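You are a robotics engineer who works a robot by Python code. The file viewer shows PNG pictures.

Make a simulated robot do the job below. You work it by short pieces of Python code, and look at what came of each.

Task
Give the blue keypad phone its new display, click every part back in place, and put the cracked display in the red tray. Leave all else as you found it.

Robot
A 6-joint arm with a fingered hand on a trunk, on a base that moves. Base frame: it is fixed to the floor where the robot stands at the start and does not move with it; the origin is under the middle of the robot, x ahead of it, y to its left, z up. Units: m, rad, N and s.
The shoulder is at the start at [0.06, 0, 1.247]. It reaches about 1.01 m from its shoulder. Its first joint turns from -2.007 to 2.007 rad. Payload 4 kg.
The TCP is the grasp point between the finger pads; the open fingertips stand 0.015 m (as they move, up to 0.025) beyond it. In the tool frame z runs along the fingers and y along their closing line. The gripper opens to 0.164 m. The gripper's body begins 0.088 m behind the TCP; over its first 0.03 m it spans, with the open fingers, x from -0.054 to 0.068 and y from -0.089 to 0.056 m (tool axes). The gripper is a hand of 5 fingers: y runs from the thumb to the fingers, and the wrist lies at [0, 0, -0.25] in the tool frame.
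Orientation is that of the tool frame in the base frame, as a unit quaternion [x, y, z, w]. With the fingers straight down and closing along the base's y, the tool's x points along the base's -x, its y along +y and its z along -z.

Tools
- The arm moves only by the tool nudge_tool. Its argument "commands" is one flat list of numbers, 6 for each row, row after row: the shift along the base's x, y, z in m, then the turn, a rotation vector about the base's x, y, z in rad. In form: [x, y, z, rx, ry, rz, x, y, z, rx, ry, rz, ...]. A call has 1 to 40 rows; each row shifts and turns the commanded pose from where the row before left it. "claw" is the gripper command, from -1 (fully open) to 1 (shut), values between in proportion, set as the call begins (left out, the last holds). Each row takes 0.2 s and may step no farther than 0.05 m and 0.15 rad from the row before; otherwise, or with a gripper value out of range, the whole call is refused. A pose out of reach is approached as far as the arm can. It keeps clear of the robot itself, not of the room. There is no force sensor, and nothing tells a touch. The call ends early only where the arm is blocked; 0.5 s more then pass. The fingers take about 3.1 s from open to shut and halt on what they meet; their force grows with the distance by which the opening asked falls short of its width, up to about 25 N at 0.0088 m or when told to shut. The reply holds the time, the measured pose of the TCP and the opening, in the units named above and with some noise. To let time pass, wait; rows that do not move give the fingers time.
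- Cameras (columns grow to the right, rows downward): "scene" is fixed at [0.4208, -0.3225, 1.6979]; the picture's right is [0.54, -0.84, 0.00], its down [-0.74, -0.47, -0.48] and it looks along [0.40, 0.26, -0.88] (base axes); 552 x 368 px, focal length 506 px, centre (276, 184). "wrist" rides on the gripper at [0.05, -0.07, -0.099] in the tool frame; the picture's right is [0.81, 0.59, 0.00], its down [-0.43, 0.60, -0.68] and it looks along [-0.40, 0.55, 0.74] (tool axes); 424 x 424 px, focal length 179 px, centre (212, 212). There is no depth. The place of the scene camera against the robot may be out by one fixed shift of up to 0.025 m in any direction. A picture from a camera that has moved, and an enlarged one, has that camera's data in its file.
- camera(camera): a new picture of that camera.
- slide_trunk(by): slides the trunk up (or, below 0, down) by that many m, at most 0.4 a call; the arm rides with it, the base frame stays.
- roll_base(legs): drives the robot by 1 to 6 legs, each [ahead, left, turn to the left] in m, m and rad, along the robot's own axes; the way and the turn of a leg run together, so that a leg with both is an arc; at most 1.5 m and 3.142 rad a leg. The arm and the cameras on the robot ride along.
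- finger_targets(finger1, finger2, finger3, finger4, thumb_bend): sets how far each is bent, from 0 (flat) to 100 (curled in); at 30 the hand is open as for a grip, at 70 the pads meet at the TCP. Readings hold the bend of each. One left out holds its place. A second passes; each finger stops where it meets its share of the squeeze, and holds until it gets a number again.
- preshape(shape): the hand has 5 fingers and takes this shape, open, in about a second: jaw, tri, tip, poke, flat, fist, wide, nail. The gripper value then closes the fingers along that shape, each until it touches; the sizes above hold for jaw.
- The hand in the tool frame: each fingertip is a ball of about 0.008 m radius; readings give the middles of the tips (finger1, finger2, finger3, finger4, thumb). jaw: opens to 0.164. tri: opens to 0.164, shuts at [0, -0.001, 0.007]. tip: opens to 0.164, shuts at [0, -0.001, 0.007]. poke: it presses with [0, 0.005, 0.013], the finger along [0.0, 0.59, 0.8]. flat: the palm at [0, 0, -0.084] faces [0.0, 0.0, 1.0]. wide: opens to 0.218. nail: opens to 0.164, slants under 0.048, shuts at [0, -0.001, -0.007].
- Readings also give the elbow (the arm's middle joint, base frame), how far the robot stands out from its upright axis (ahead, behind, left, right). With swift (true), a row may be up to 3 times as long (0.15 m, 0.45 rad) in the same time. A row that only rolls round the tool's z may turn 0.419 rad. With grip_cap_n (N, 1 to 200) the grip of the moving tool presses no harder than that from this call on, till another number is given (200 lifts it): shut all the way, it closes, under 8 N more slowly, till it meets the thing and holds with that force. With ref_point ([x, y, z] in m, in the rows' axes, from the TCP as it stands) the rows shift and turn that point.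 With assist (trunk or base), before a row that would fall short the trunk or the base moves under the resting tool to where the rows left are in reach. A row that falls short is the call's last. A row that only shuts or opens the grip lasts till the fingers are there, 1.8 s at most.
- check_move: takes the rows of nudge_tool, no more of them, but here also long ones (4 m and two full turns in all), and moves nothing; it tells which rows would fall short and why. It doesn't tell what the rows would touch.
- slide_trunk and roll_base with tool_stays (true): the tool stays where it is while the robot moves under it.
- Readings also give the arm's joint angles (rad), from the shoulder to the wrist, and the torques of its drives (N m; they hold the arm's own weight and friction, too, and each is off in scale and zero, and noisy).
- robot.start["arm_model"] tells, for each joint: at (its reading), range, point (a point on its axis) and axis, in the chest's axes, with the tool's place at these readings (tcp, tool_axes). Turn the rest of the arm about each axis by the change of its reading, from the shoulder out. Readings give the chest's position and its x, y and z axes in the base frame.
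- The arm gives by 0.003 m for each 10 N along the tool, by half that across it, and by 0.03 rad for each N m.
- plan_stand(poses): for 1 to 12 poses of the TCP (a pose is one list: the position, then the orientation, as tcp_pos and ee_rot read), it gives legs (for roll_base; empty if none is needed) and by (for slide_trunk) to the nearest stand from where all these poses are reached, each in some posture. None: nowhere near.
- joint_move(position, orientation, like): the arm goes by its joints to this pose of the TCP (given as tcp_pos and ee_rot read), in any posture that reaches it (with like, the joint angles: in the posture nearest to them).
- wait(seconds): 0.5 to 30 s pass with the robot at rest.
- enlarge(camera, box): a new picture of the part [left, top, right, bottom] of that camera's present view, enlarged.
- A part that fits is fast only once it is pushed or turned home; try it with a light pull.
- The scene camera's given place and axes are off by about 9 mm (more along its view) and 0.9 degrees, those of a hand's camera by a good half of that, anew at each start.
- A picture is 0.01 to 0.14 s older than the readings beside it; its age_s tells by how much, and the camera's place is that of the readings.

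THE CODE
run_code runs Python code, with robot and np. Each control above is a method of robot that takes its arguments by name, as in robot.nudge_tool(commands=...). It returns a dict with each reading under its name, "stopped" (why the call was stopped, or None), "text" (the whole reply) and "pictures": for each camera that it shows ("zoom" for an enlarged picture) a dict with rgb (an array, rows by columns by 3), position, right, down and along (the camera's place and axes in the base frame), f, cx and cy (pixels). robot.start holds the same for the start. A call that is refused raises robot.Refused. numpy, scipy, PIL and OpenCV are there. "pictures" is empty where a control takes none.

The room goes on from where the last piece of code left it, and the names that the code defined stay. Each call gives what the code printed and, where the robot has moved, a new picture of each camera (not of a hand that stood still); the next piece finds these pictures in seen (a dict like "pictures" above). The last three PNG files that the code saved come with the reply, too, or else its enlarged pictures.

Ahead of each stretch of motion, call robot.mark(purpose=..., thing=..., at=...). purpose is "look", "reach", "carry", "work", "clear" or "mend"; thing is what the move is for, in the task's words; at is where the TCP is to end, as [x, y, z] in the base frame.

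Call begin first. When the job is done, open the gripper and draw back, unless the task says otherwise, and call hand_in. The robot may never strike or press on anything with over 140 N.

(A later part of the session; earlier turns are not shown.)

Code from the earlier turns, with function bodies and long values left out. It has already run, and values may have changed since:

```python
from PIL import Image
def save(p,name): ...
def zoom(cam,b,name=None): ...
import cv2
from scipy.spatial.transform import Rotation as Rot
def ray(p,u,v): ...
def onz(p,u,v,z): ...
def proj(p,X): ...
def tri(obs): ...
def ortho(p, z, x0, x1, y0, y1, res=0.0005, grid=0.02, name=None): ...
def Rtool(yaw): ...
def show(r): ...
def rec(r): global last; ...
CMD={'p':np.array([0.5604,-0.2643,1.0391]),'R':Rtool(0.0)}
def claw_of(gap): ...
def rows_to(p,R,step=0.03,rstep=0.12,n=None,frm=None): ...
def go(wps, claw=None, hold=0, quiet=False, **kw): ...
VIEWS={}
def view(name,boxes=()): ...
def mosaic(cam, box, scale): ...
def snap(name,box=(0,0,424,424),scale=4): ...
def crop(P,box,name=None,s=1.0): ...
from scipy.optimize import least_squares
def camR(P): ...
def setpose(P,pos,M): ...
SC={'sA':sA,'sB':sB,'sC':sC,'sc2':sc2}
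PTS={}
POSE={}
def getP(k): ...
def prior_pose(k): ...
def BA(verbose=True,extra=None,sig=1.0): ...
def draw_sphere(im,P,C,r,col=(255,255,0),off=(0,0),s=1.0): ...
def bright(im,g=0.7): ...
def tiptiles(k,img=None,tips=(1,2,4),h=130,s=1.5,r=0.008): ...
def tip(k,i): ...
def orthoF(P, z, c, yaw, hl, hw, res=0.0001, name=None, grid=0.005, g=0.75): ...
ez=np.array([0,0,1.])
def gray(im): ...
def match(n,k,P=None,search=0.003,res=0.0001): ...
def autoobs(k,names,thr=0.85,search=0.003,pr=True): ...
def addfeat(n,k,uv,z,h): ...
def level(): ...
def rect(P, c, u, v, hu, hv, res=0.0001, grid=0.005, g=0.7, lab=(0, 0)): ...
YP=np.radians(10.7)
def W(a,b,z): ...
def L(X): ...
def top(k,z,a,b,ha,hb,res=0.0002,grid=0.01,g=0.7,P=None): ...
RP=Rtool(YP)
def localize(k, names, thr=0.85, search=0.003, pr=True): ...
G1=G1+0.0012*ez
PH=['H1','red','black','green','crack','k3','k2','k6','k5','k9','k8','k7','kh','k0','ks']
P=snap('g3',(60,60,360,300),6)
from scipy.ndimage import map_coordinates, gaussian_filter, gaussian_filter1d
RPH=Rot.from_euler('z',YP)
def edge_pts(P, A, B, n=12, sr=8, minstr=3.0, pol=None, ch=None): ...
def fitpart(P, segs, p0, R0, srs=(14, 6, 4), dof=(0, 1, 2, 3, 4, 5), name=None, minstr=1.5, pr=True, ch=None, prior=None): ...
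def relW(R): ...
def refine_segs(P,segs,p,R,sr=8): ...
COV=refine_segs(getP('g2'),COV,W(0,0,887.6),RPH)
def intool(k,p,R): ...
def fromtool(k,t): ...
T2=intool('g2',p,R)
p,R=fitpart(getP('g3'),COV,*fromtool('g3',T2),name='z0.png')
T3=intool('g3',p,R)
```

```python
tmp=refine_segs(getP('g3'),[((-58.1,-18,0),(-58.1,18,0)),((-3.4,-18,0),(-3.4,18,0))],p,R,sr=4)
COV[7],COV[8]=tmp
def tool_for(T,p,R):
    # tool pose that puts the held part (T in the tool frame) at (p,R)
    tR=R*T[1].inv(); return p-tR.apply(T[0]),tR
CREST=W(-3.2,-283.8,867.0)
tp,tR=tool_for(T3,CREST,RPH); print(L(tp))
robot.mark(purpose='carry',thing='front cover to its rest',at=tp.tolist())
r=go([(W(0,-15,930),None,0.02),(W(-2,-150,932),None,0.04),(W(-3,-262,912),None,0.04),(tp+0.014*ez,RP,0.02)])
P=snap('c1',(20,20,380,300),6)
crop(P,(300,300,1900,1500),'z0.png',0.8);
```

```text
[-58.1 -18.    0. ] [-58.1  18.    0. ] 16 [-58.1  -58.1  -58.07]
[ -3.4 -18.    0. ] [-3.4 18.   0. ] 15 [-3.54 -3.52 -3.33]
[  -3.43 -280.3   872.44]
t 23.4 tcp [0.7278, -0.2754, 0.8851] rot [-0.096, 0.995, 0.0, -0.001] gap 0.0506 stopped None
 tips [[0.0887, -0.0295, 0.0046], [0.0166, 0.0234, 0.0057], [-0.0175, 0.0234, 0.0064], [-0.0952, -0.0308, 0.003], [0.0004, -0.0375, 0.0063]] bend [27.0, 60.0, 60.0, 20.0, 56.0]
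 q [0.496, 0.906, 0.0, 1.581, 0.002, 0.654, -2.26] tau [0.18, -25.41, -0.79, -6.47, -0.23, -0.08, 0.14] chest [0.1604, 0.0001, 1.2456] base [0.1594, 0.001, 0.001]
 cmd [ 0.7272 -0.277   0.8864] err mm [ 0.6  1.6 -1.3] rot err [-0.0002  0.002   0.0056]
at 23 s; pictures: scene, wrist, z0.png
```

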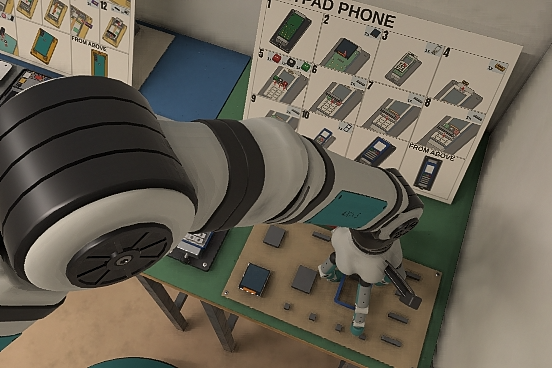

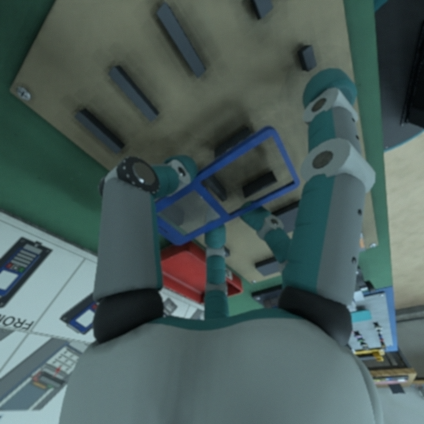

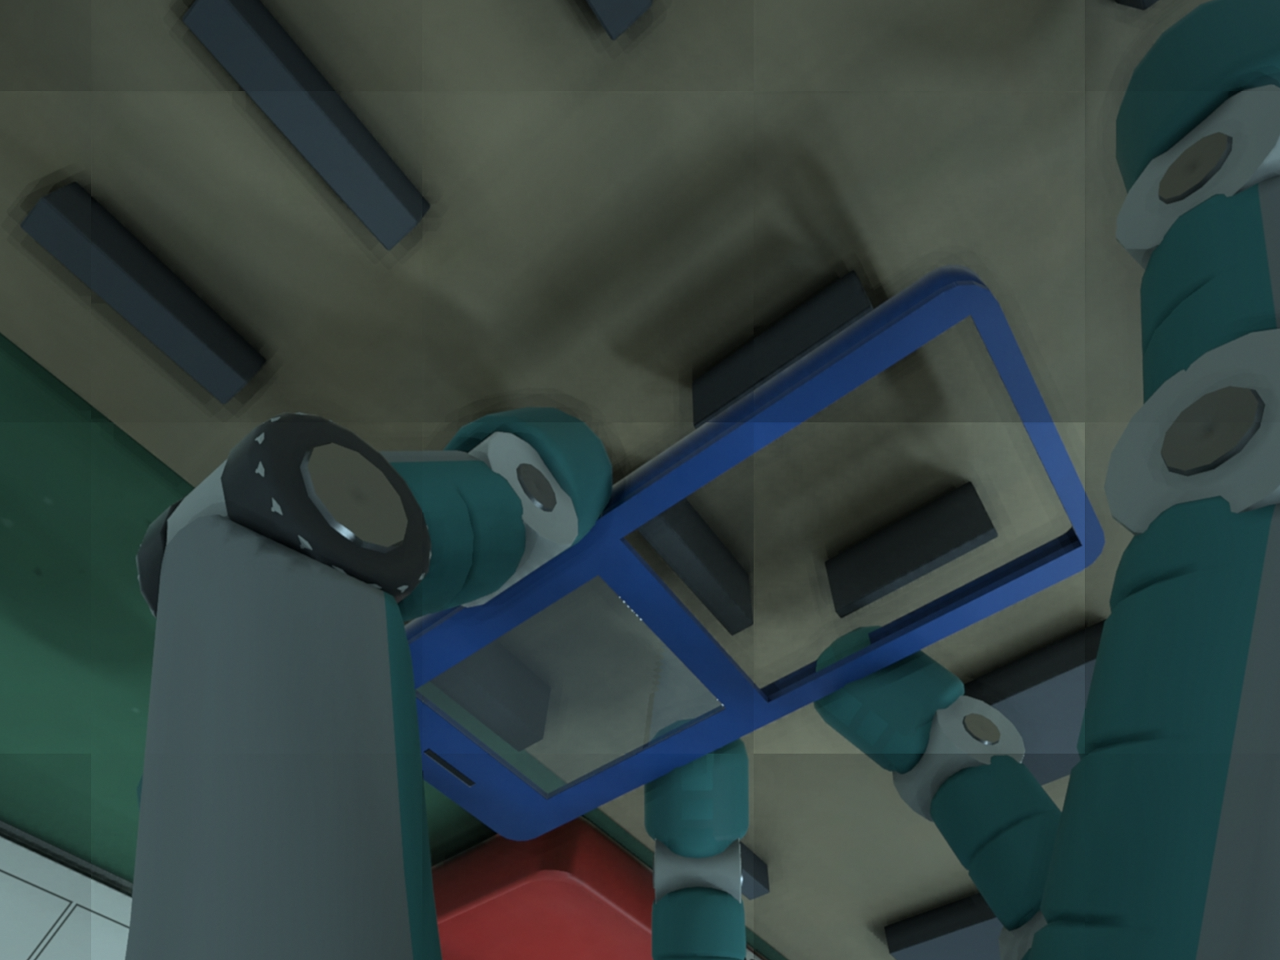

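```python
BOX={'farC':[46.3,53,-298.8,-268.9,865.5],'midC':[-5.3,-0.6,-298.8,-268.9,865.5],'railL':[-49.5,-18.5,-262.8,-260.8,865.5],'railR':[-49.5,-18.5,-306.8,-304.8,865.5],
'row1':[34.5,40,-381.5,-349.7,859.5],'row2':[-3.7,2,-381.5,-349.7,859.5],'row3':[-43.5,-38,-381.5,-349.7,859.5],'row4':[-84,-78.3,-381.5,-349.7,859.5],
'blkF':[-58.9,-18.8,-216.8,-184.8,859.5],'barF':[44.2,49.2,-216.8,-184.8,859.5],'blkD':[-2.7,32,-138,-109.5,859.5],'ear':[-95,-90.7,-326,-315,859.5]}
def boxsegs(n):
    a0,a1,b0,b1,z=BOX[n]
    return [((a0,b0,z),(a1,b0,z)),((a0,b1,z),(a1,b1,z)),((a0,b0,z),(a0,b1,z)),((a1,b0,z),(a1,b1,z))]
def overlay(P,segsW,name=None,box=None,s=1.0,g=0.55,col=(255,255,0),im=None):
    if im is None: im=bright(P['rgb'],g).copy()
    for A,B in segsW:
        X=np.array([A,B])
        if ((X-P['position'])@P['along']).min()<0.01: continue
        uv=proj(P,X)-0.5
        if np.abs(uv).max()>1e4: continue
        cv2.line(im,tuple(np.round(uv[0]*16).astype(int)),tuple(np.round(uv[1]*16).astype(int)),col,1,cv2.LINE_AA,4)
    if name:
        o=im if box is None else im[box[1]:box[3],box[0]:box[2]]
        if s!=1: o=cv2.resize(o,None,fx=s,fy=s,interpolation=cv2.INTER_AREA if s<1 else cv2.INTER_CUBIC)
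        Image.fromarray(o).save(name)
    return im
POSE['c1']=prior_pose('c1')
allsegs=lambda:[(W(*A),W(*B)) for n in BOX for A,B in boxsegs(n)]
overlay(getP('c1'),allsegs(),'z0.png',(0,0,1900,1500),0.8);
overlay(getP('v1'),allsegs(),'z1.png',(0,0,1100,900),1.2);
```

```text
at 23 s; pictures: z0.png, z1.png
```

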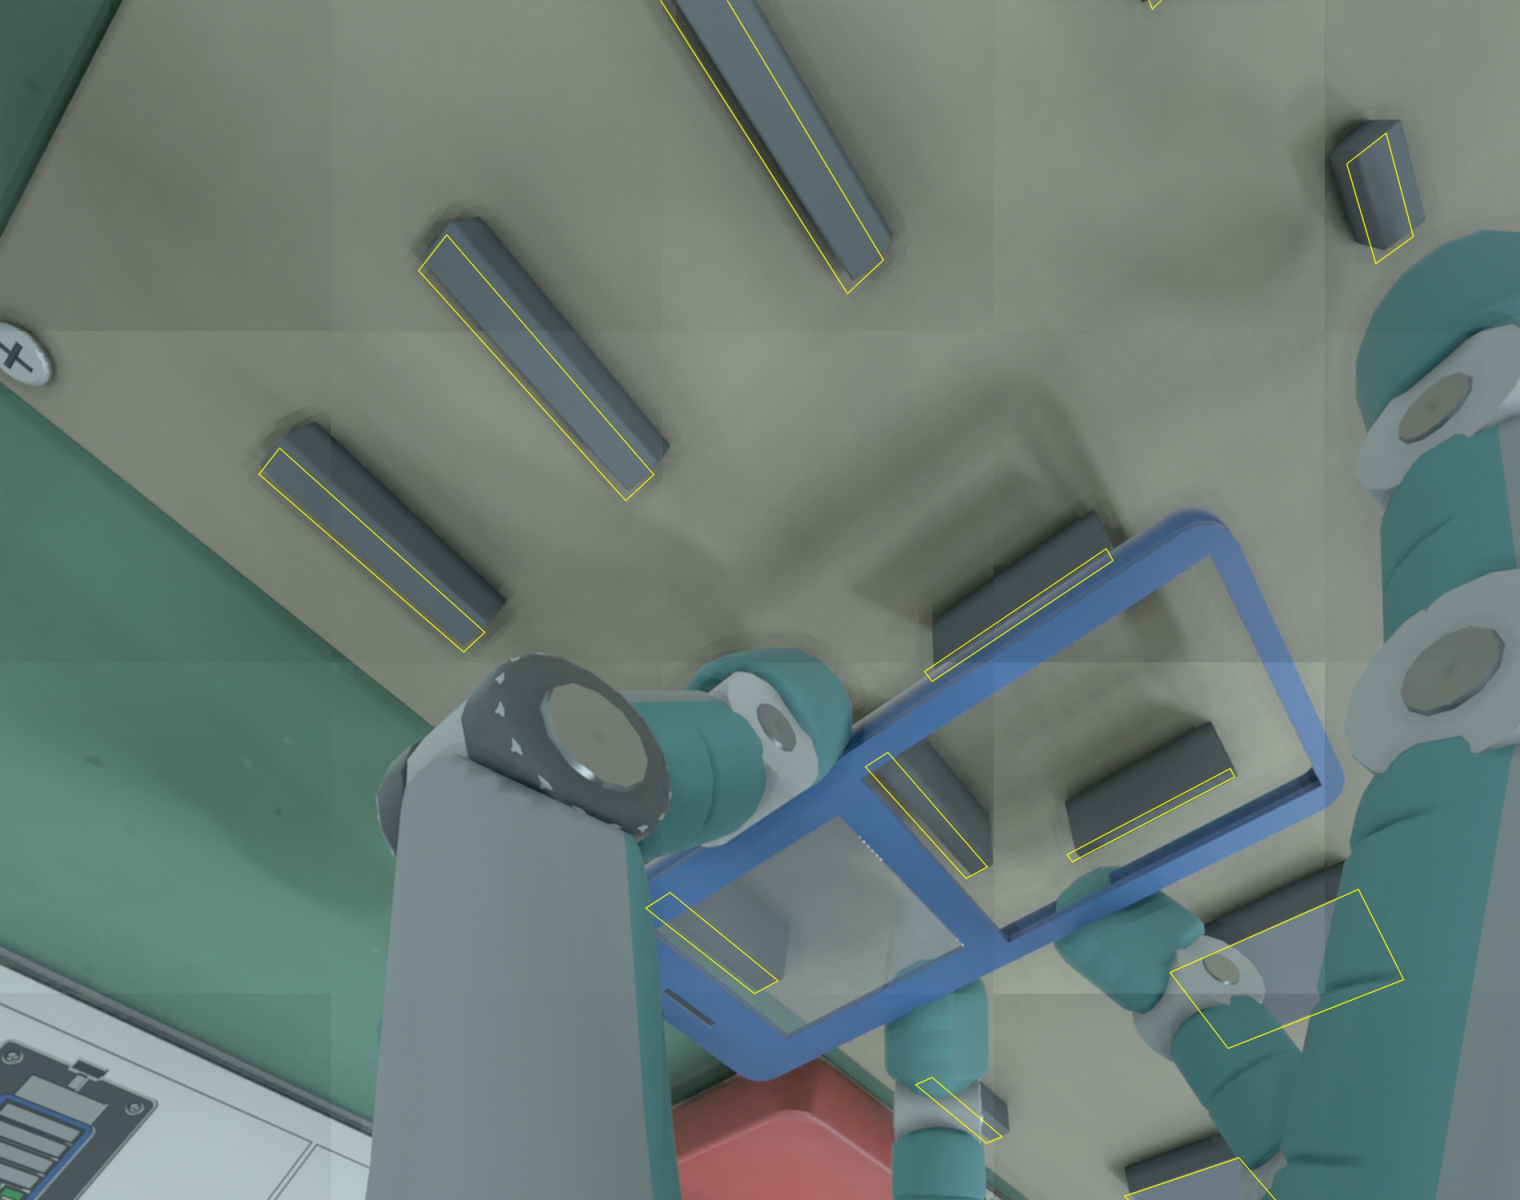

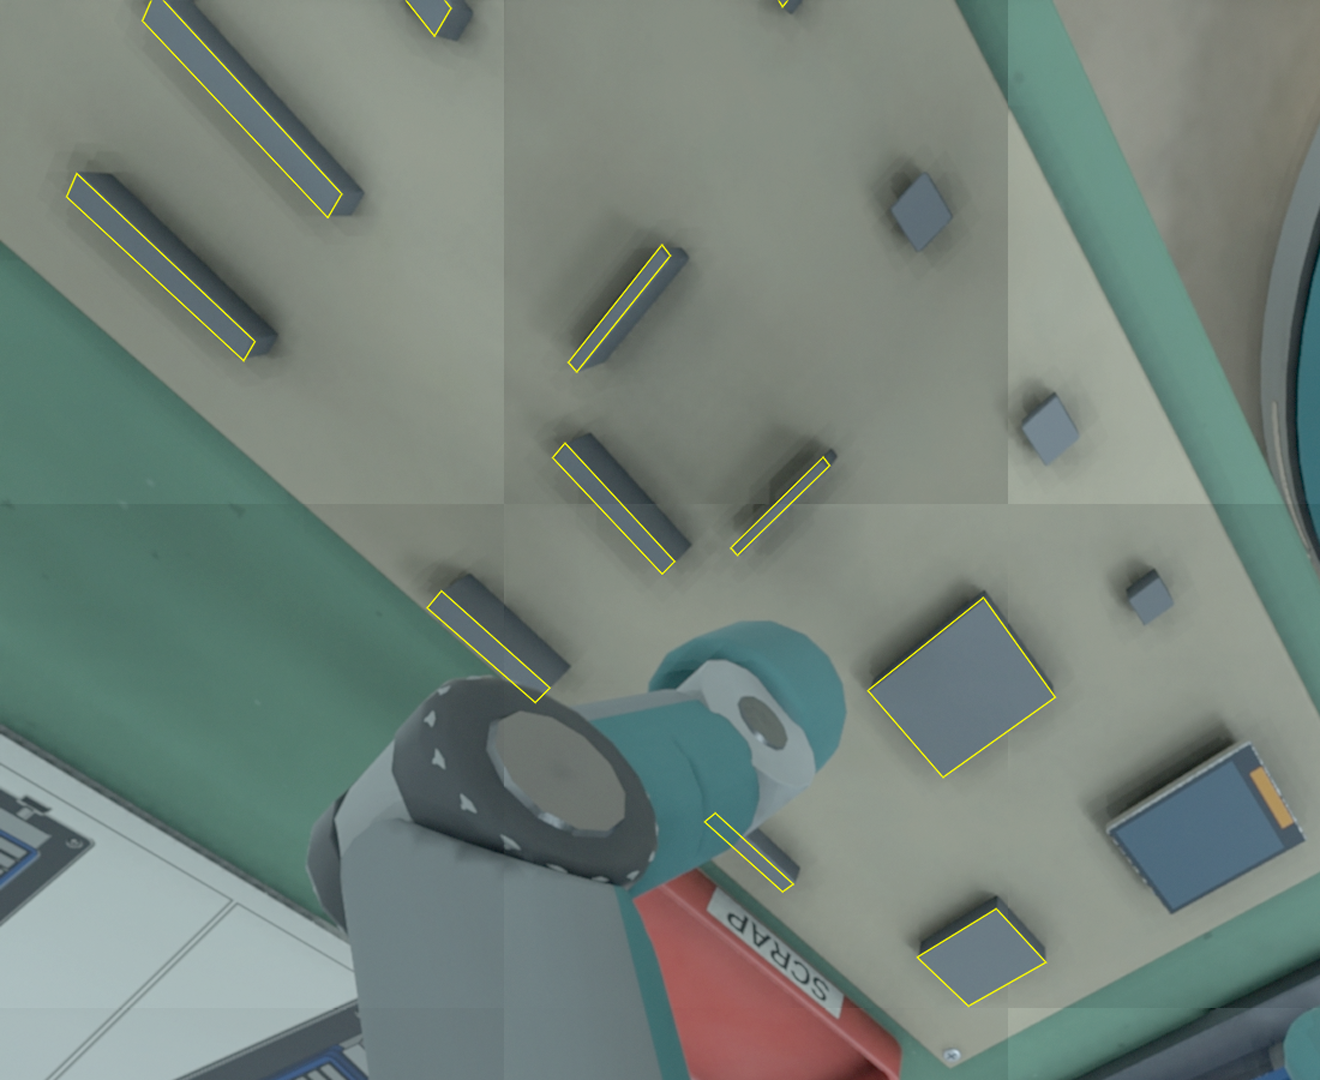

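```python
def posefit_pts(k,X,U,sig=2.0):
    p0,R0=prior_pose(k)
    def f(x):
        POSE[k]=(p0+x[:3],Rot.from_rotvec(x[3:])*R0)
        return np.concatenate([(proj(getP(k),X)-U).ravel()/sig,x[:3]/0.001,x[3:]/0.002])
    s=least_squares(f,np.zeros(6),x_scale=0.001,loss='soft_l1',f_scale=2);f(s.x);print(np.round(s.x*1e3,2),np.round(s.fun[:-6]*sig,1))
X=np.array([W(40,-349.7,859.5),W(34.5,-349.7,859.5),W(2,-349.7,859.5),W(-3.7,-349.7,859.5),W(-38,-349.7,859.5),W(-0.6,-268.9,865.5),W(-49.5,-260.8,865.5),W(-18.5,-260.8,865.5),W(53,-268.9,865.5),PTS['M3']])
U=np.array([(467,640),(488,621),(629,487),(657,461),(855,280),(969,867),(1239,765),(1077,852),(757,986),(14,355)])/0.8
posefit_pts('c1',X,U)
def boxfit(use,free,srs=(6,4),fixedsegs=None):
    # use: {view:[(box,edge,t0,t1)]}; free: views whose pose is fitted
    for sr in srs:
        E=[]
        for k in use:
            P=getP(k)
            for n,e,t0,t1 in use[k]:
                A,B=map(np.array,boxsegs(n)[e]);A,B=A+(B-A)*t0,A+(B-A)*t1
                for X,uv,nn,t in edge_pts(P,W(*A),W(*B),n=max(2,int(np.linalg.norm(B-A)/3)),sr=sr if k not in SC else min(sr,3),minstr=1.0): E.append((k,n,e,t0+(t1-t0)*t,uv,nn))
        ns=sorted(set(e[1] for e in E)); b0={n:np.array(BOX[n],float) for n in ns}; pri={k:prior_pose(k) for k in free}
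        x0=np.concatenate([np.concatenate([POSE[k][0]-pri[k][0],(POSE[k][1]*pri[k][1].inv()).as_rotvec()])*1e3 for k in free]+[np.zeros(5*len(ns))])
        def f(x):
            res=[]
            for i,k in enumerate(free):
                d=x[6*i:6*i+6]*1e-3;POSE[k]=(pri[k][0]+d[:3],Rot.from_rotvec(d[3:])*pri[k][1]);res+=list(d[:3]/0.001)+list(d[3:]/0.002)
            for i,n in enumerate(ns):
                d=x[6*len(free)+5*i:][:5];BOX[n]=list(b0[n]+d);res+=list(d/1.0)
            Ps={k:getP(k) for k in use}
            for k,n,e,t,uv,nn in E:
                A,B=map(np.array,boxsegs(n)[e]);res.append((proj(Ps[k],W(*(A+(B-A)*t)))-uv)@nn/0.8)
            return np.array(res)
        s=least_squares(f,x0,loss='cauchy',f_scale=1.5);f(s.x)
    print('n',len(E),'med',np.median(np.abs(s.fun[-len(E):])))
    for n in ns: print(n,np.round(BOX[n],2))
    for k in free: print(k,L(POSE[k][0]),'-cmd',np.round((POSE[k][0]-VIEWS[k]['cmd'][0])*1e3,2),np.round(RPH.inv().apply((POSE[k][1]*RP.inv()).as_rotvec()),4))
full=lambda ns:[(n,e,0.15,0.85) for n in ns for e in range(4)]
use={'v1':full(['row1','farC','midC','railL','railR','blkF','blkD'])+[('row2',e,0.3,0.9) for e in (1,2,3)]+[('barF',1,.15,.85),('barF',2,.6,.9),('barF',3,.6,.9)],
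     'sc2':full(['row1','row2','row3','row4','farC','midC','railL','railR','blkF','barF','ear']),
     'v2':full(['barF'])+[('blkD',e,.1,.6) for e in range(4)]+[('blkF',1,.7,.95),('blkF',3,.7,.95)],
     'c1':full(['row1','row2','railL','ear'])+[('row3',1,.15,.85),('row3',2,.6,.9),('row3',3,.6,.9),('midC',1,.15,.85),('midC',2,.3,.9),('midC',3,.3,.9),('farC',1,.15,.85),('farC',3,.5,.9)]}
boxfit(use,['c1'])
p,R=fitpart(getP('c1'),COV,*fromtool('c1',T3)); print(L(p),relW(R))
TC=intool('c1',p,R); print(TC[0],(TC[1]*Rot.from_quat([0,1,0,0])).as_rotvec())
overlay(getP('c1'),allsegs()+[(p+R.apply(np.array(A)*1e-3),p+R.apply(np.array(B)*1e-3)) for A,B in COV],'z0.png',(700,500,1900,1400),1.0);
```

```text
[ 1.26  0.96  0.96  2.19  1.9  -0.76] [-0.9  2.1 -0.5  0.8  0.3  1.4  0.4  0.8 -3.5 -2.5  0.9  2.7  0.2  1.  -0.9 -0.1  0.7 -0.1  3.4 -8.2]
n 473 med 0.27317704224615674
barF [  42.93   49.25 -216.55 -184.67  859.31]
blkD [  -2.71   31.99 -137.82 -109.03  859.2 ]
blkF [ -58.78  -18.69 -216.55 -184.55  859.27]
ear [ -95.73  -90.8  -325.97 -314.78  859.74]
farC [  45.42   52.32 -298.61 -268.68  866.83]
midC [  -5.94   -1.11 -298.54 -268.68  866.94]
railL [ -48.43  -18.64 -262.73 -260.36  864.35]
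railR [ -48.56  -18.46 -306.96 -304.56  864.55]
row1 [  33.42   39.65 -381.19 -349.6   860.59]
row2 [  -4.48    1.54 -381.15 -349.56  860.5 ]
row3 [ -44.25  -38.05 -381.63 -349.39  859.12]
row4 [ -84.33  -78.38 -381.53 -349.26  859.35]
c1 [  -1.35 -278.91  885.89] -cmd [ 1.79  1.76 -0.55] [0.0011 0.0034 0.0051]
fit n 200 med 0.3 per seg [(0, 11, -0.5), (1, 12, 0.8), (2, 19, 0.2), (3, 18, 0.2), (4, 9, -0.4), (5, 25, 0.2), (6, 25, -0.6), (7, 18, -0.2), (8, 18, -0.4), (9, 19, -0.2), (10, 11, 0.3), (11, 15, 0.3)]
[  -0.78 -283.01  880.51] [ 0.015  -0.0024 -0.0007]
[-0.00055969 -0.00411019  0.00537855] [-0.01385269 -0.00585262  0.00581997]
at 23 s; pictures: z0.png
```

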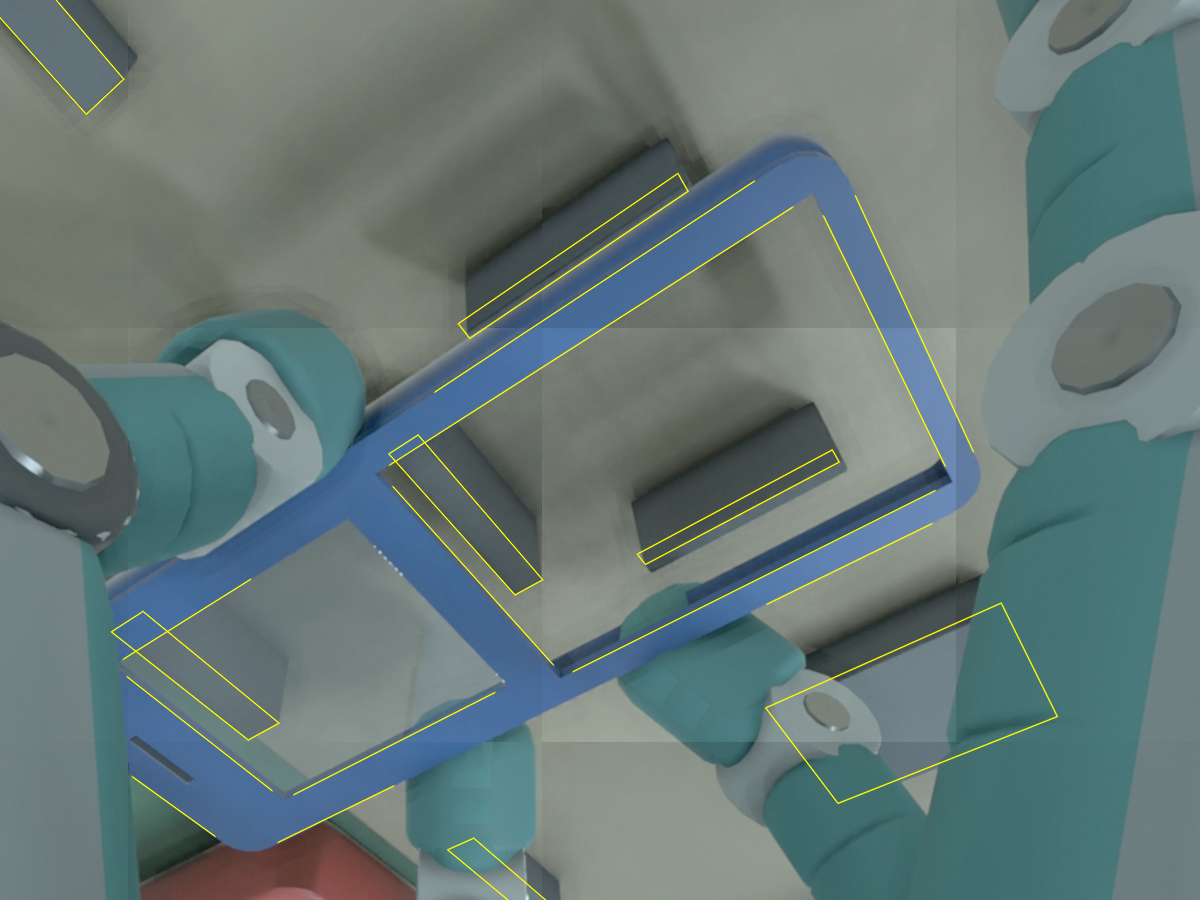

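```python
def boxfit(use,free,srs=(6,4),ties=()):
    for sr in srs:
        E=[]
        for k in use:
            P=getP(k)
            for n,e,t0,t1 in use[k]:
                A,B=map(np.array,boxsegs(n)[e]);A,B=A+(B-A)*t0,A+(B-A)*t1
                for X,uv,nn,t in edge_pts(P,W(*A),W(*B),n=max(2,int(np.linalg.norm(B-A)/3)),sr=sr if k not in SC else min(sr,3),minstr=1.0): E.append((k,n,e,t0+(t1-t0)*t,uv,nn))
        ns=sorted(set(e[1] for e in E)); b0={n:np.array(BOX[n],float) for n in ns}; pri={k:prior_pose(k) for k in free}
        x0=np.concatenate([np.concatenate([POSE[k][0]-pri[k][0],(POSE[k][1]*pri[k][1].inv()).as_rotvec()])*1e3 for k in free]+[np.zeros(5*len(ns))])
        def f(x):
            res=[]
            for i,k in enumerate(free):
                d=x[6*i:6*i+6]*1e-3;POSE[k]=(pri[k][0]+d[:3],Rot.from_rotvec(d[3:])*pri[k][1]);res+=list(d[:3]/0.001)+list(d[3:]/0.002)
            for i,n in enumerate(ns):
                d=x[6*len(free)+5*i:][:5];BOX[n]=list(b0[n]+d);res+=list(d/1.0)
            for g in ties:
                g=[n for n in g if n in ns]
                for n in g[1:]: res+=[(BOX[n][4]-BOX[g[0]][4])/0.2]*8
            Ps={k:getP(k) for k in use}
            for k,n,e,t,uv,nn in E:
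                A,B=map(np.array,boxsegs(n)[e]);res.append((proj(Ps[k],W(*(A+(B-A)*t)))-uv)@nn/0.8)
            return np.array(res)
        s=least_squares(f,x0,loss='soft_l1',f_scale=1.5);f(s.x)
    print('n',len(E),'med',np.median(np.abs(s.fun[-len(E):])))
    for n in ns: print(n,np.round(BOX[n],2))
    for k in free: print(k,L(POSE[k][0]),'-cmd',np.round((POSE[k][0]-VIEWS[k]['cmd'][0])*1e3,2),np.round(RPH.inv().apply((POSE[k][1]*RP.inv()).as_rotvec()),4))
BOX.update({'farC':[46.0,52.8,-298.6,-268.7,866],'midC':[-5.5,-0.8,-298.6,-268.7,866],'railL':[-49.3,-19,-262.7,-260.4,866],'railR':[-49.3,-19,-306.9,-304.5,866],'row1':[34.2,40.2,-381.4,-349.6,859.3],'row2':[-4,2,-381.4,-349.6,859.3]})
posefit_pts('c1',X[:-1],U[:-1])
use['c1']=[('row1',e,.15,.85) for e in (0,1,3)]+[('row2',e,.15,.85) for e in (0,1,3)]+[('railL',e,.15,.85) for e in (1,2,3)]+[('row3',1,.15,.85),('row3',2,.6,.9),('row3',3,.6,.9),('midC',1,.15,.85),('midC',3,.3,.9),('farC',1,.15,.85),('farC',3,.5,.9),('ear',1,.15,.85),('ear',2,.15,.85),('blkF',0,.5,.8)]
TIES=[['farC','midC','railL','railR'],['blkF','barF','blkD','row1','row2','row3','row4','ear']]
boxfit(use,['c1'],ties=TIES)
p,R=fromtool('c1',TC); print(L(p),relW(R))
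overlay(getP('c1'),allsegs(),'z0.png',(200,200,1900,1400),0.9);
```

```text
[1.17 0.98 1.09 0.43 0.44 0.31] [ 0.1  0.7  0.4 -0.5  1.2  0.6  1.3  0.1 -2.8 -2.3  0.6  2.4 -0.2  1.5 -1.3 -0.   0.3 -0.8]
n 458 med 0.3019051598112319
barF [  42.81   49.13 -216.48 -184.64  859.54]
blkD [  -2.82   31.82 -137.86 -109.12  859.51]
blkF [ -58.85  -18.76 -216.56 -184.55  859.55]
ear [ -95.45  -90.8  -325.99 -315.02  859.53]
farC [  45.79   52.77 -298.64 -268.78  866.14]
midC [  -5.66   -0.78 -298.6  -268.69  866.15]
railL [ -48.84  -18.98 -262.75 -260.41  866.12]
railR [ -49.    -19.06 -306.73 -304.32  866.13]
row1 [  33.97   40.23 -381.6  -349.86  859.6 ]
row2 [  -4.13    1.93 -381.5  -349.79  859.58]
row3 [ -44.5   -38.   -381.56 -349.64  859.55]
row4 [ -84.38  -78.44 -381.5  -349.23  859.55]
c1 [  -1.14 -279.11  885.39] -cmd [ 2.03  1.6  -1.05] [-0.0005  0.0028  0.0043]
[  -0.58 -283.22  880.01] [ 0.0134 -0.003  -0.0016]
at 23 s; pictures: z0.png
```

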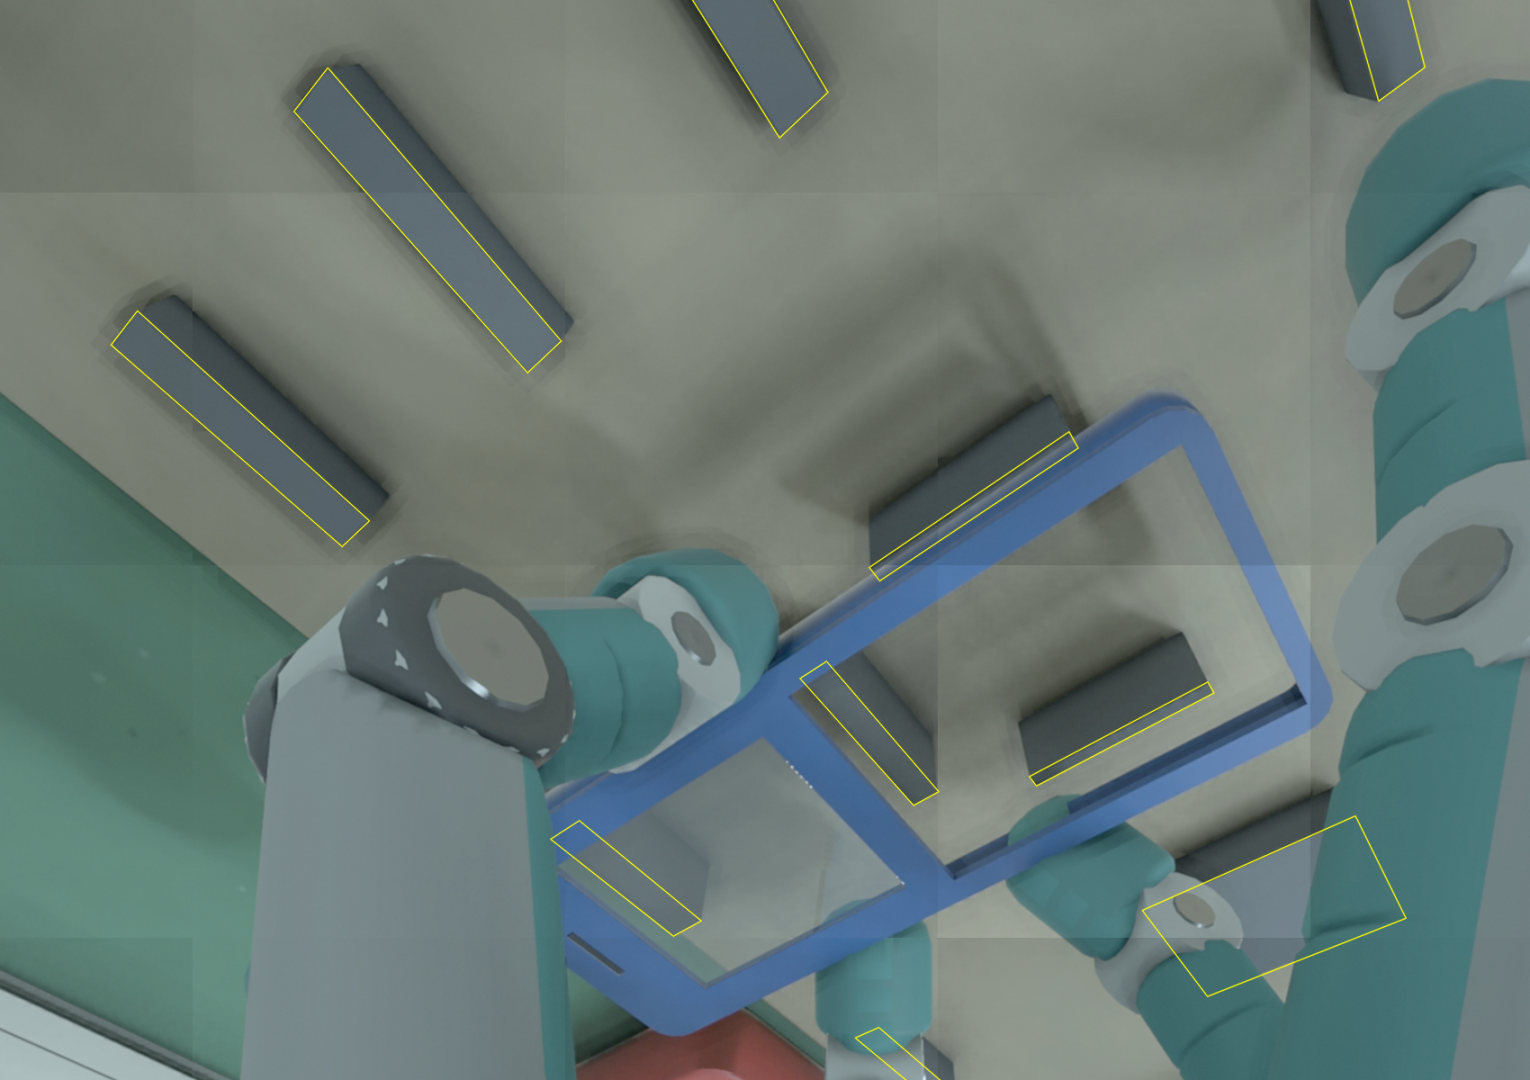

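```python
def step_to(k,T,p_t,R_t=RPH,rot=(1,1,1)):
    # commanded pose that brings the held part from where view k shows it to the target
    p,R=fromtool(k,T); tp,tR=POSE[k]
    rv=RPH.inv().apply((R_t*R.inv()).as_rotvec())*np.array(rot); dR=Rot.from_rotvec(RPH.apply(rv))
    ntp=p_t+dR.apply(tp-p); cp,cR=VIEWS[k]['cmd']
    return cp+(ntp-tp),dR*cR
q,Rq=step_to('c1',TC,W(-3.4,-283.65,875.0),rot=(0.7,0.5,1))
r=go([(q,Rq,0.003)])
P=snap('c2',(20,20,380,300),6)
def fitcam(k,spec,srs=(14,6,4),extra_pts=(),pr=True,init=None):
    p0,R0=prior_pose(k)
    if init is not None: POSE[k]=init
    for sr in srs:
        P=getP(k);X=[];U=[];N=[]
        for n,e,t0,t1 in spec:
            A,B=map(np.array,boxsegs(n)[e]);A,B=A+(B-A)*t0,A+(B-A)*t1
            for x,uv,nn,t in edge_pts(P,W(*A),W(*B),n=max(2,int(np.linalg.norm(B-A)/2)),sr=sr,minstr=1.0): X.append(x);U.append(uv);N.append(nn)
        X,U,N=map(np.array,(X,U,N))
        def f(x):
            POSE[k]=(p0+x[:3],Rot.from_rotvec(x[3:])*R0)
            return np.concatenate([((proj(getP(k),X)-U)*N).sum(1)/0.8,x[:3]/0.0015,x[3:]/0.002])
        x0=np.concatenate([POSE[k][0]-p0,(POSE[k][1]*R0.inv()).as_rotvec()])
        s=least_squares(f,x0,x_scale=0.001,loss='cauchy',f_scale=1.5);f(s.x)
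    if pr: print(k,'n',len(X),'med',np.round(np.median(np.abs(s.fun[:-6])),2),'tcp',L(POSE[k][0]),'-cmd',np.round((POSE[k][0]-VIEWS[k]['cmd'][0])*1e3,2),np.round(RPH.inv().apply((POSE[k][1]*RP.inv()).as_rotvec()),4))
def carry_err(k,k0):
    (cp,cR),(cp0,cR0)=VIEWS[k]['cmd'],VIEWS[k0]['cmd']
    return cp+POSE[k0][0]-cp0,(cR*cR0.inv())*POSE[k0][1]
fitcam('c2',use['c1'],srs=(8,5,4),init=carry_err('c2','c1'))
p,R=fitpart(getP('c2'),COV,*fromtool('c2',TC)); print(L(p),relW(R)); TC=intool('c2',p,R)
overlay(getP('c2'),allsegs(),'z0.png',(200,200,1900,1400),0.8);
```

```text
t 24.1 tcp [0.7245, -0.2765, 0.8818] rot [-0.095, 0.995, -0.003, 0.0] gap 0.0506 stopped None
 tips [[0.0887, -0.0295, 0.0046], [0.0166, 0.0234, 0.0057], [-0.0175, 0.0234, 0.0064], [-0.0952, -0.0308, 0.003], [0.0004, -0.0375, 0.0063]] bend [27.0, 60.0, 60.0, 20.0, 56.0]
 q [0.499, 0.908, 0.0, 1.595, -0.005, 0.635, -2.257] tau [0.17, -24.81, -0.86, -6.73, -0.18, -0.09, 0.14] chest [0.1604, -0.0, 1.2456] base [0.1594, 0.001, 0.001]
 cmd [ 0.7245 -0.2779  0.8814] err mm [-0.   1.4  0.4] rot err [ 0.0035 -0.0003  0.0021]
c2 n 65 med 0.42 tcp [  -4.86 -279.81  881.42] -cmd [1.21 1.11 0.03] [-0.0058  0.0003  0.0034]
fit n 200 med 0.24 per seg [(0, 11, -0.4), (1, 12, -0.2), (2, 19, 0.1), (3, 18, 0.2), (4, 9, -0.2), (5, 25, 0.2), (6, 25, -0.5), (7, 18, -0.2), (8, 18, -0.0), (9, 19, -0.1), (10, 11, 0.4), (11, 15, 0.1)]
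[  -4.29 -283.94  876.03] [ 0.0086 -0.0058 -0.0027]
at 24 s; pictures: scene, wrist, z0.png
```

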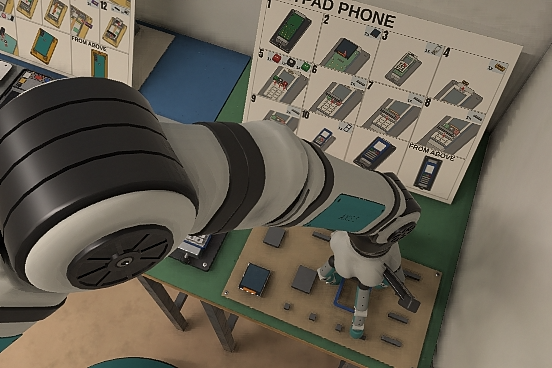

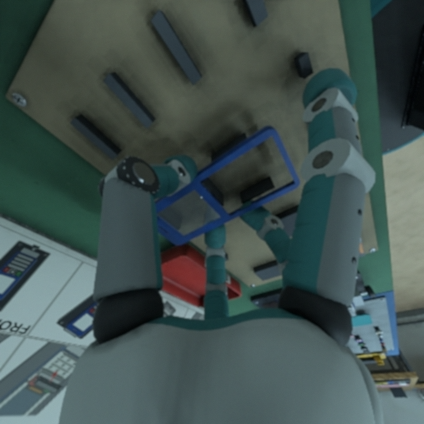

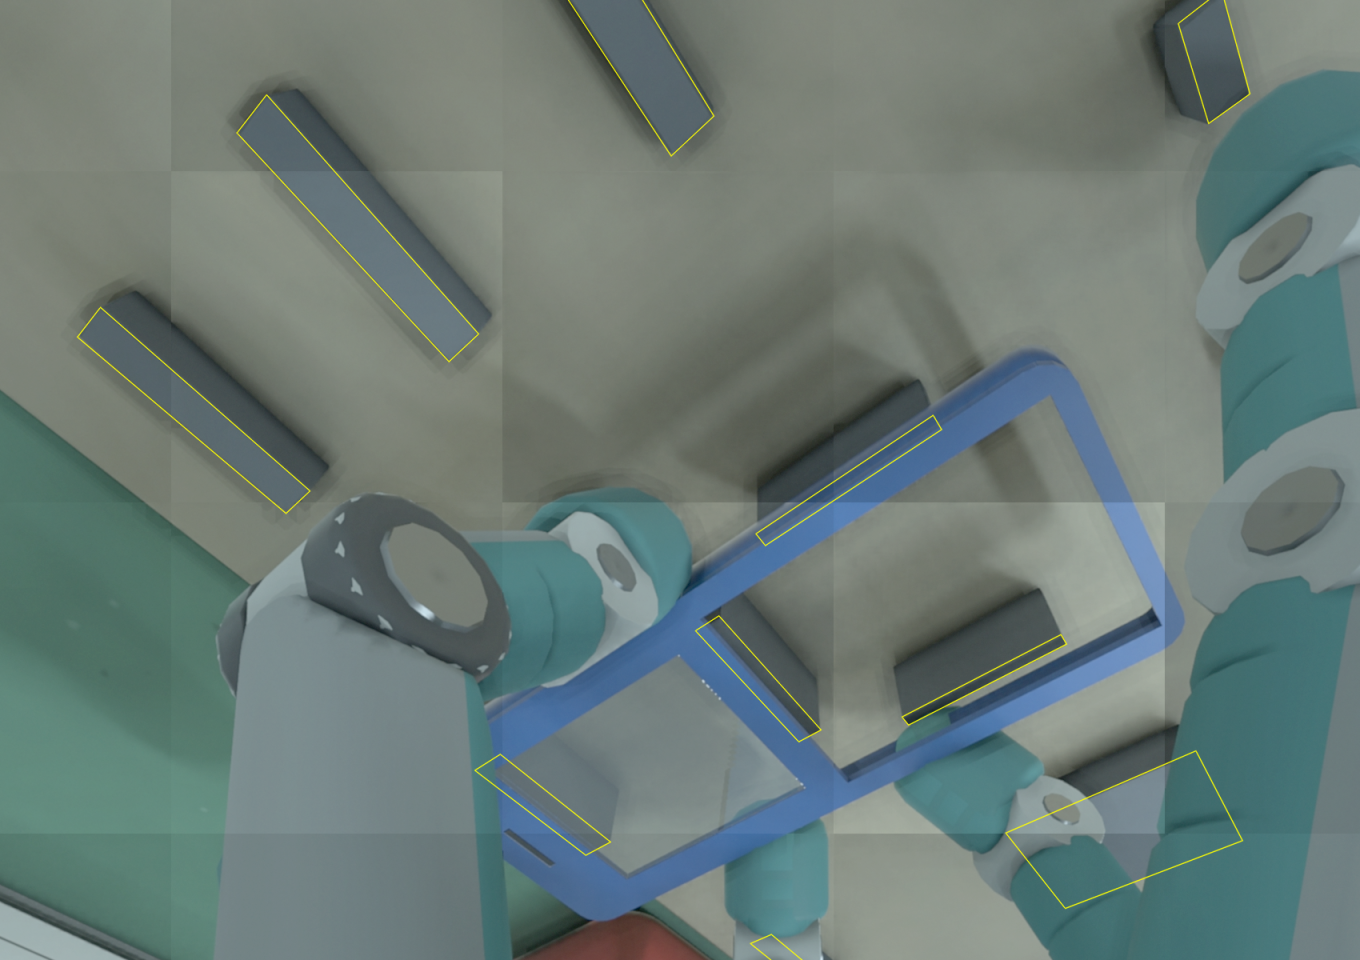

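```python
q,Rq=step_to('c2',TC,W(-3.6,-283.7,867.7),rot=(0.5,0.5,0))
q0=CMD['p'].copy()
r=go([(np.array([q[0],q[1],q0[2]-0.0015]),Rq,0.003),(q,None,0.0023)])
P=snap('c3',(20,20,380,300),6)
specC=[s for s in use['c1'] if s[0] in ('row1','row2','row3','ear')]
fitcam('c3',specC,srs=(10,5,4),init=carry_err('c3','c2'))
p,R=fitpart(getP('c3'),COV,*fromtool('c3',TC)); print(L(p),relW(R)); T_=intool('c3',p,R); print(TC[0],T_[0],(T_[1]*TC[1].inv()).as_rotvec())
overlay(getP('c3'),allsegs(),'z0.png',(200,200,1900,1400),0.8);
```

```text
t 25.4 tcp [0.7247, -0.2761, 0.8725] rot [-0.096, 0.995, -0.009, -0.003] gap 0.0498 stopped None
 tips [[0.0887, -0.0295, 0.0046], [0.0166, 0.0234, 0.0057], [-0.0171, 0.0246, 0.0059], [-0.0952, -0.0308, 0.003], [0.0004, -0.0375, 0.0063]] bend [27.0, 60.0, 60.0, 20.0, 56.0]
 q [0.494, 0.925, 0.0, 1.588, -0.026, 0.623, -2.234] tau [0.71, -24.29, -0.53, -6.97, -0.14, -0.01, 0.14] chest [0.1603, 0.0001, 1.2456] base [0.1594, 0.001, 0.001]
 cmd [ 0.7252 -0.2775  0.873 ] err mm [-0.5  1.4 -0.5] rot err [-0.0043  0.0025  0.004 ]
c3 n 43 med 0.52 tcp [  -4.41 -279.39  872.88] -cmd [ 0.92  1.22 -0.16] [-0.0189  0.006   0.004 ]
fit n 197 med 0.19 per seg [(0, 11, -0.4), (1, 12, -0.1), (2, 19, 0.2), (3, 18, 0.3), (4, 9, -0.0), (5, 25, 0.2), (6, 25, -0.7), (7, 18, -0.4), (8, 15, -0.0), (9, 19, -0.1), (10, 11, 0.3), (11, 15, 0.1)]
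[  -3.87 -283.5   867.5 ] [-0.0098 -0.0006 -0.0003]
[-0.00055272 -0.004099    0.00541266] [-0.00055913 -0.00400837  0.00546072] [ 0.00522911 -0.00051826 -0.00181248]
at 25 s; pictures: scene, wrist, z0.png
```

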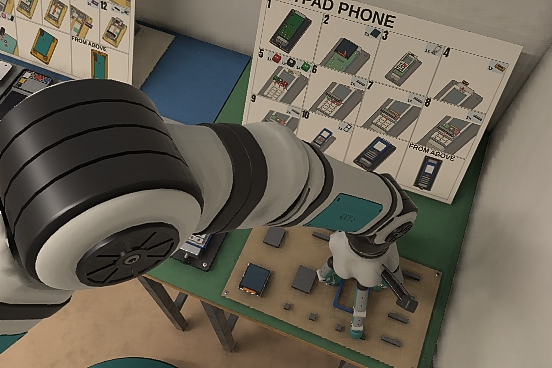

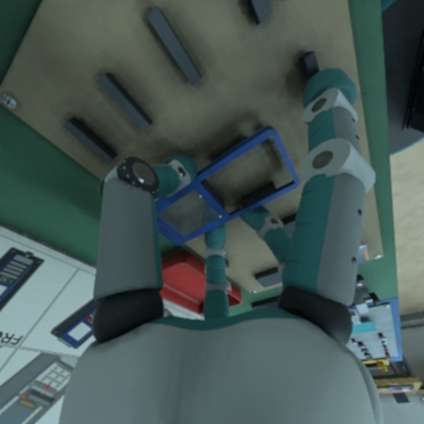

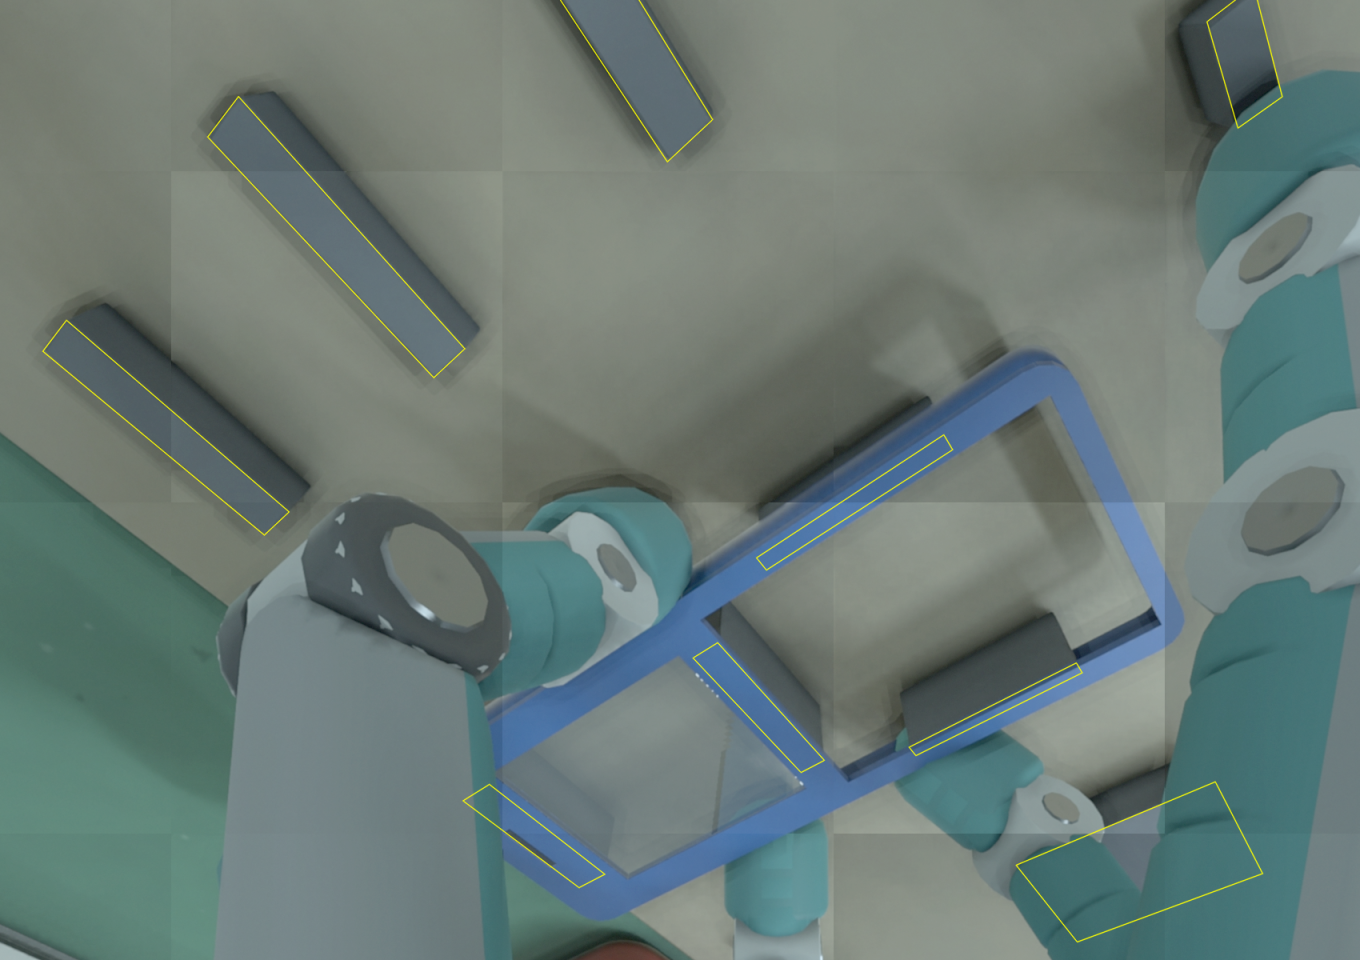

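```python
robot.mark(purpose='clear',thing='front cover',at=(CMD['p']+0.03*ez).tolist())
r=go([],claw=claw_of(0.075),hold=1)
P=snap('c4',(20,20,380,300),6)
fitcam('c4',specC,srs=(14,6,4),init=carry_err('c4','c3'))
p,R=fitpart(getP('c4'),COV,W(-3.87,-283.5,867.5),RPH); print(L(p),relW(R)); COVREST=(p,R)
robot.mark(purpose='reach',thing='key frame',at=W(-20,3,892).tolist())
r=go([(CMD['p']+0.022*ez,None,0.011),(W(-5,-250,925),RP,0.03),(W(-10,-60,932),None,0.04)])
P=snap('f1',(20,20,380,300),6)
crop(P,(600,500,2000,1600),'z0.png');
```

```text
t 27.1 tcp [0.7246, -0.2762, 0.8721] rot [-0.096, 0.995, -0.009, -0.003] gap 0.0752 stopped None
 tips [[0.112, -0.0371, -0.0097], [0.0278, 0.037, 0.0068], [-0.027, 0.0372, 0.0058], [-0.1091, -0.035, -0.007], [0.0, -0.0457, 0.0072]] bend [0.0, 52.0, 52.0, 8.0, 52.0]
 q [0.494, 0.925, 0.0, 1.588, -0.026, 0.623, -2.234] tau [0.23, -25.18, -0.67, -7.12, -0.18, -0.03, 0.17] chest [0.1604, -0.0, 1.2456] base [0.1594, 0.001, 0.001]
 cmd [ 0.7252 -0.2775  0.873 ] err mm [-0.6  1.3 -0.9] rot err [-0.0043  0.0025  0.004 ]
c4 n 40 med 0.55 tcp [  -4.41 -279.51  872.6 ] -cmd [ 0.94  1.1  -0.44] [-0.0169  0.0082  0.0043]
fit n 200 med 0.25 per seg [(0, 11, -0.3), (1, 12, 0.5), (2, 19, 0.2), (3, 18, 0.2), (4, 9, -0.2), (5, 25, 0.1), (6, 25, -0.6), (7, 18, -0.3), (8, 18, -0.1), (9, 19, -0.2), (10, 11, 0.1), (11, 15, 0.3)]
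[  -4.02 -283.68  867.46] [ 0.0006 -0.0001 -0.0015]
t 30.1 tcp [0.6802, -0.06, 0.9316] rot [-0.092, 0.996, 0.001, -0.001] gap 0.0748 stopped None
 tips [[0.1113, -0.0358, -0.0095], [0.0278, 0.037, 0.0068], [-0.027, 0.0372, 0.0058], [-0.1091, -0.035, -0.007], [0.0, -0.0457, 0.0072]] bend [0.0, 52.0, 52.0, 8.0, 52.0]
 q [0.131, 0.602, 0.0, 2.025, 0.002, 0.517, -1.885] tau [0.3, -19.65, -0.67, -6.18, -0.11, 0.04, 0.15] chest [0.1602, 0.0004, 1.2463] base [0.1594, 0.001, 0.001]
 cmd [ 0.6799 -0.0617  0.932 ] err mm [ 0.3  1.7 -0.4] rot err [ 0.0018  0.0022 -0.0025]
at 30 s; pictures: scene, wrist, z0.png
```

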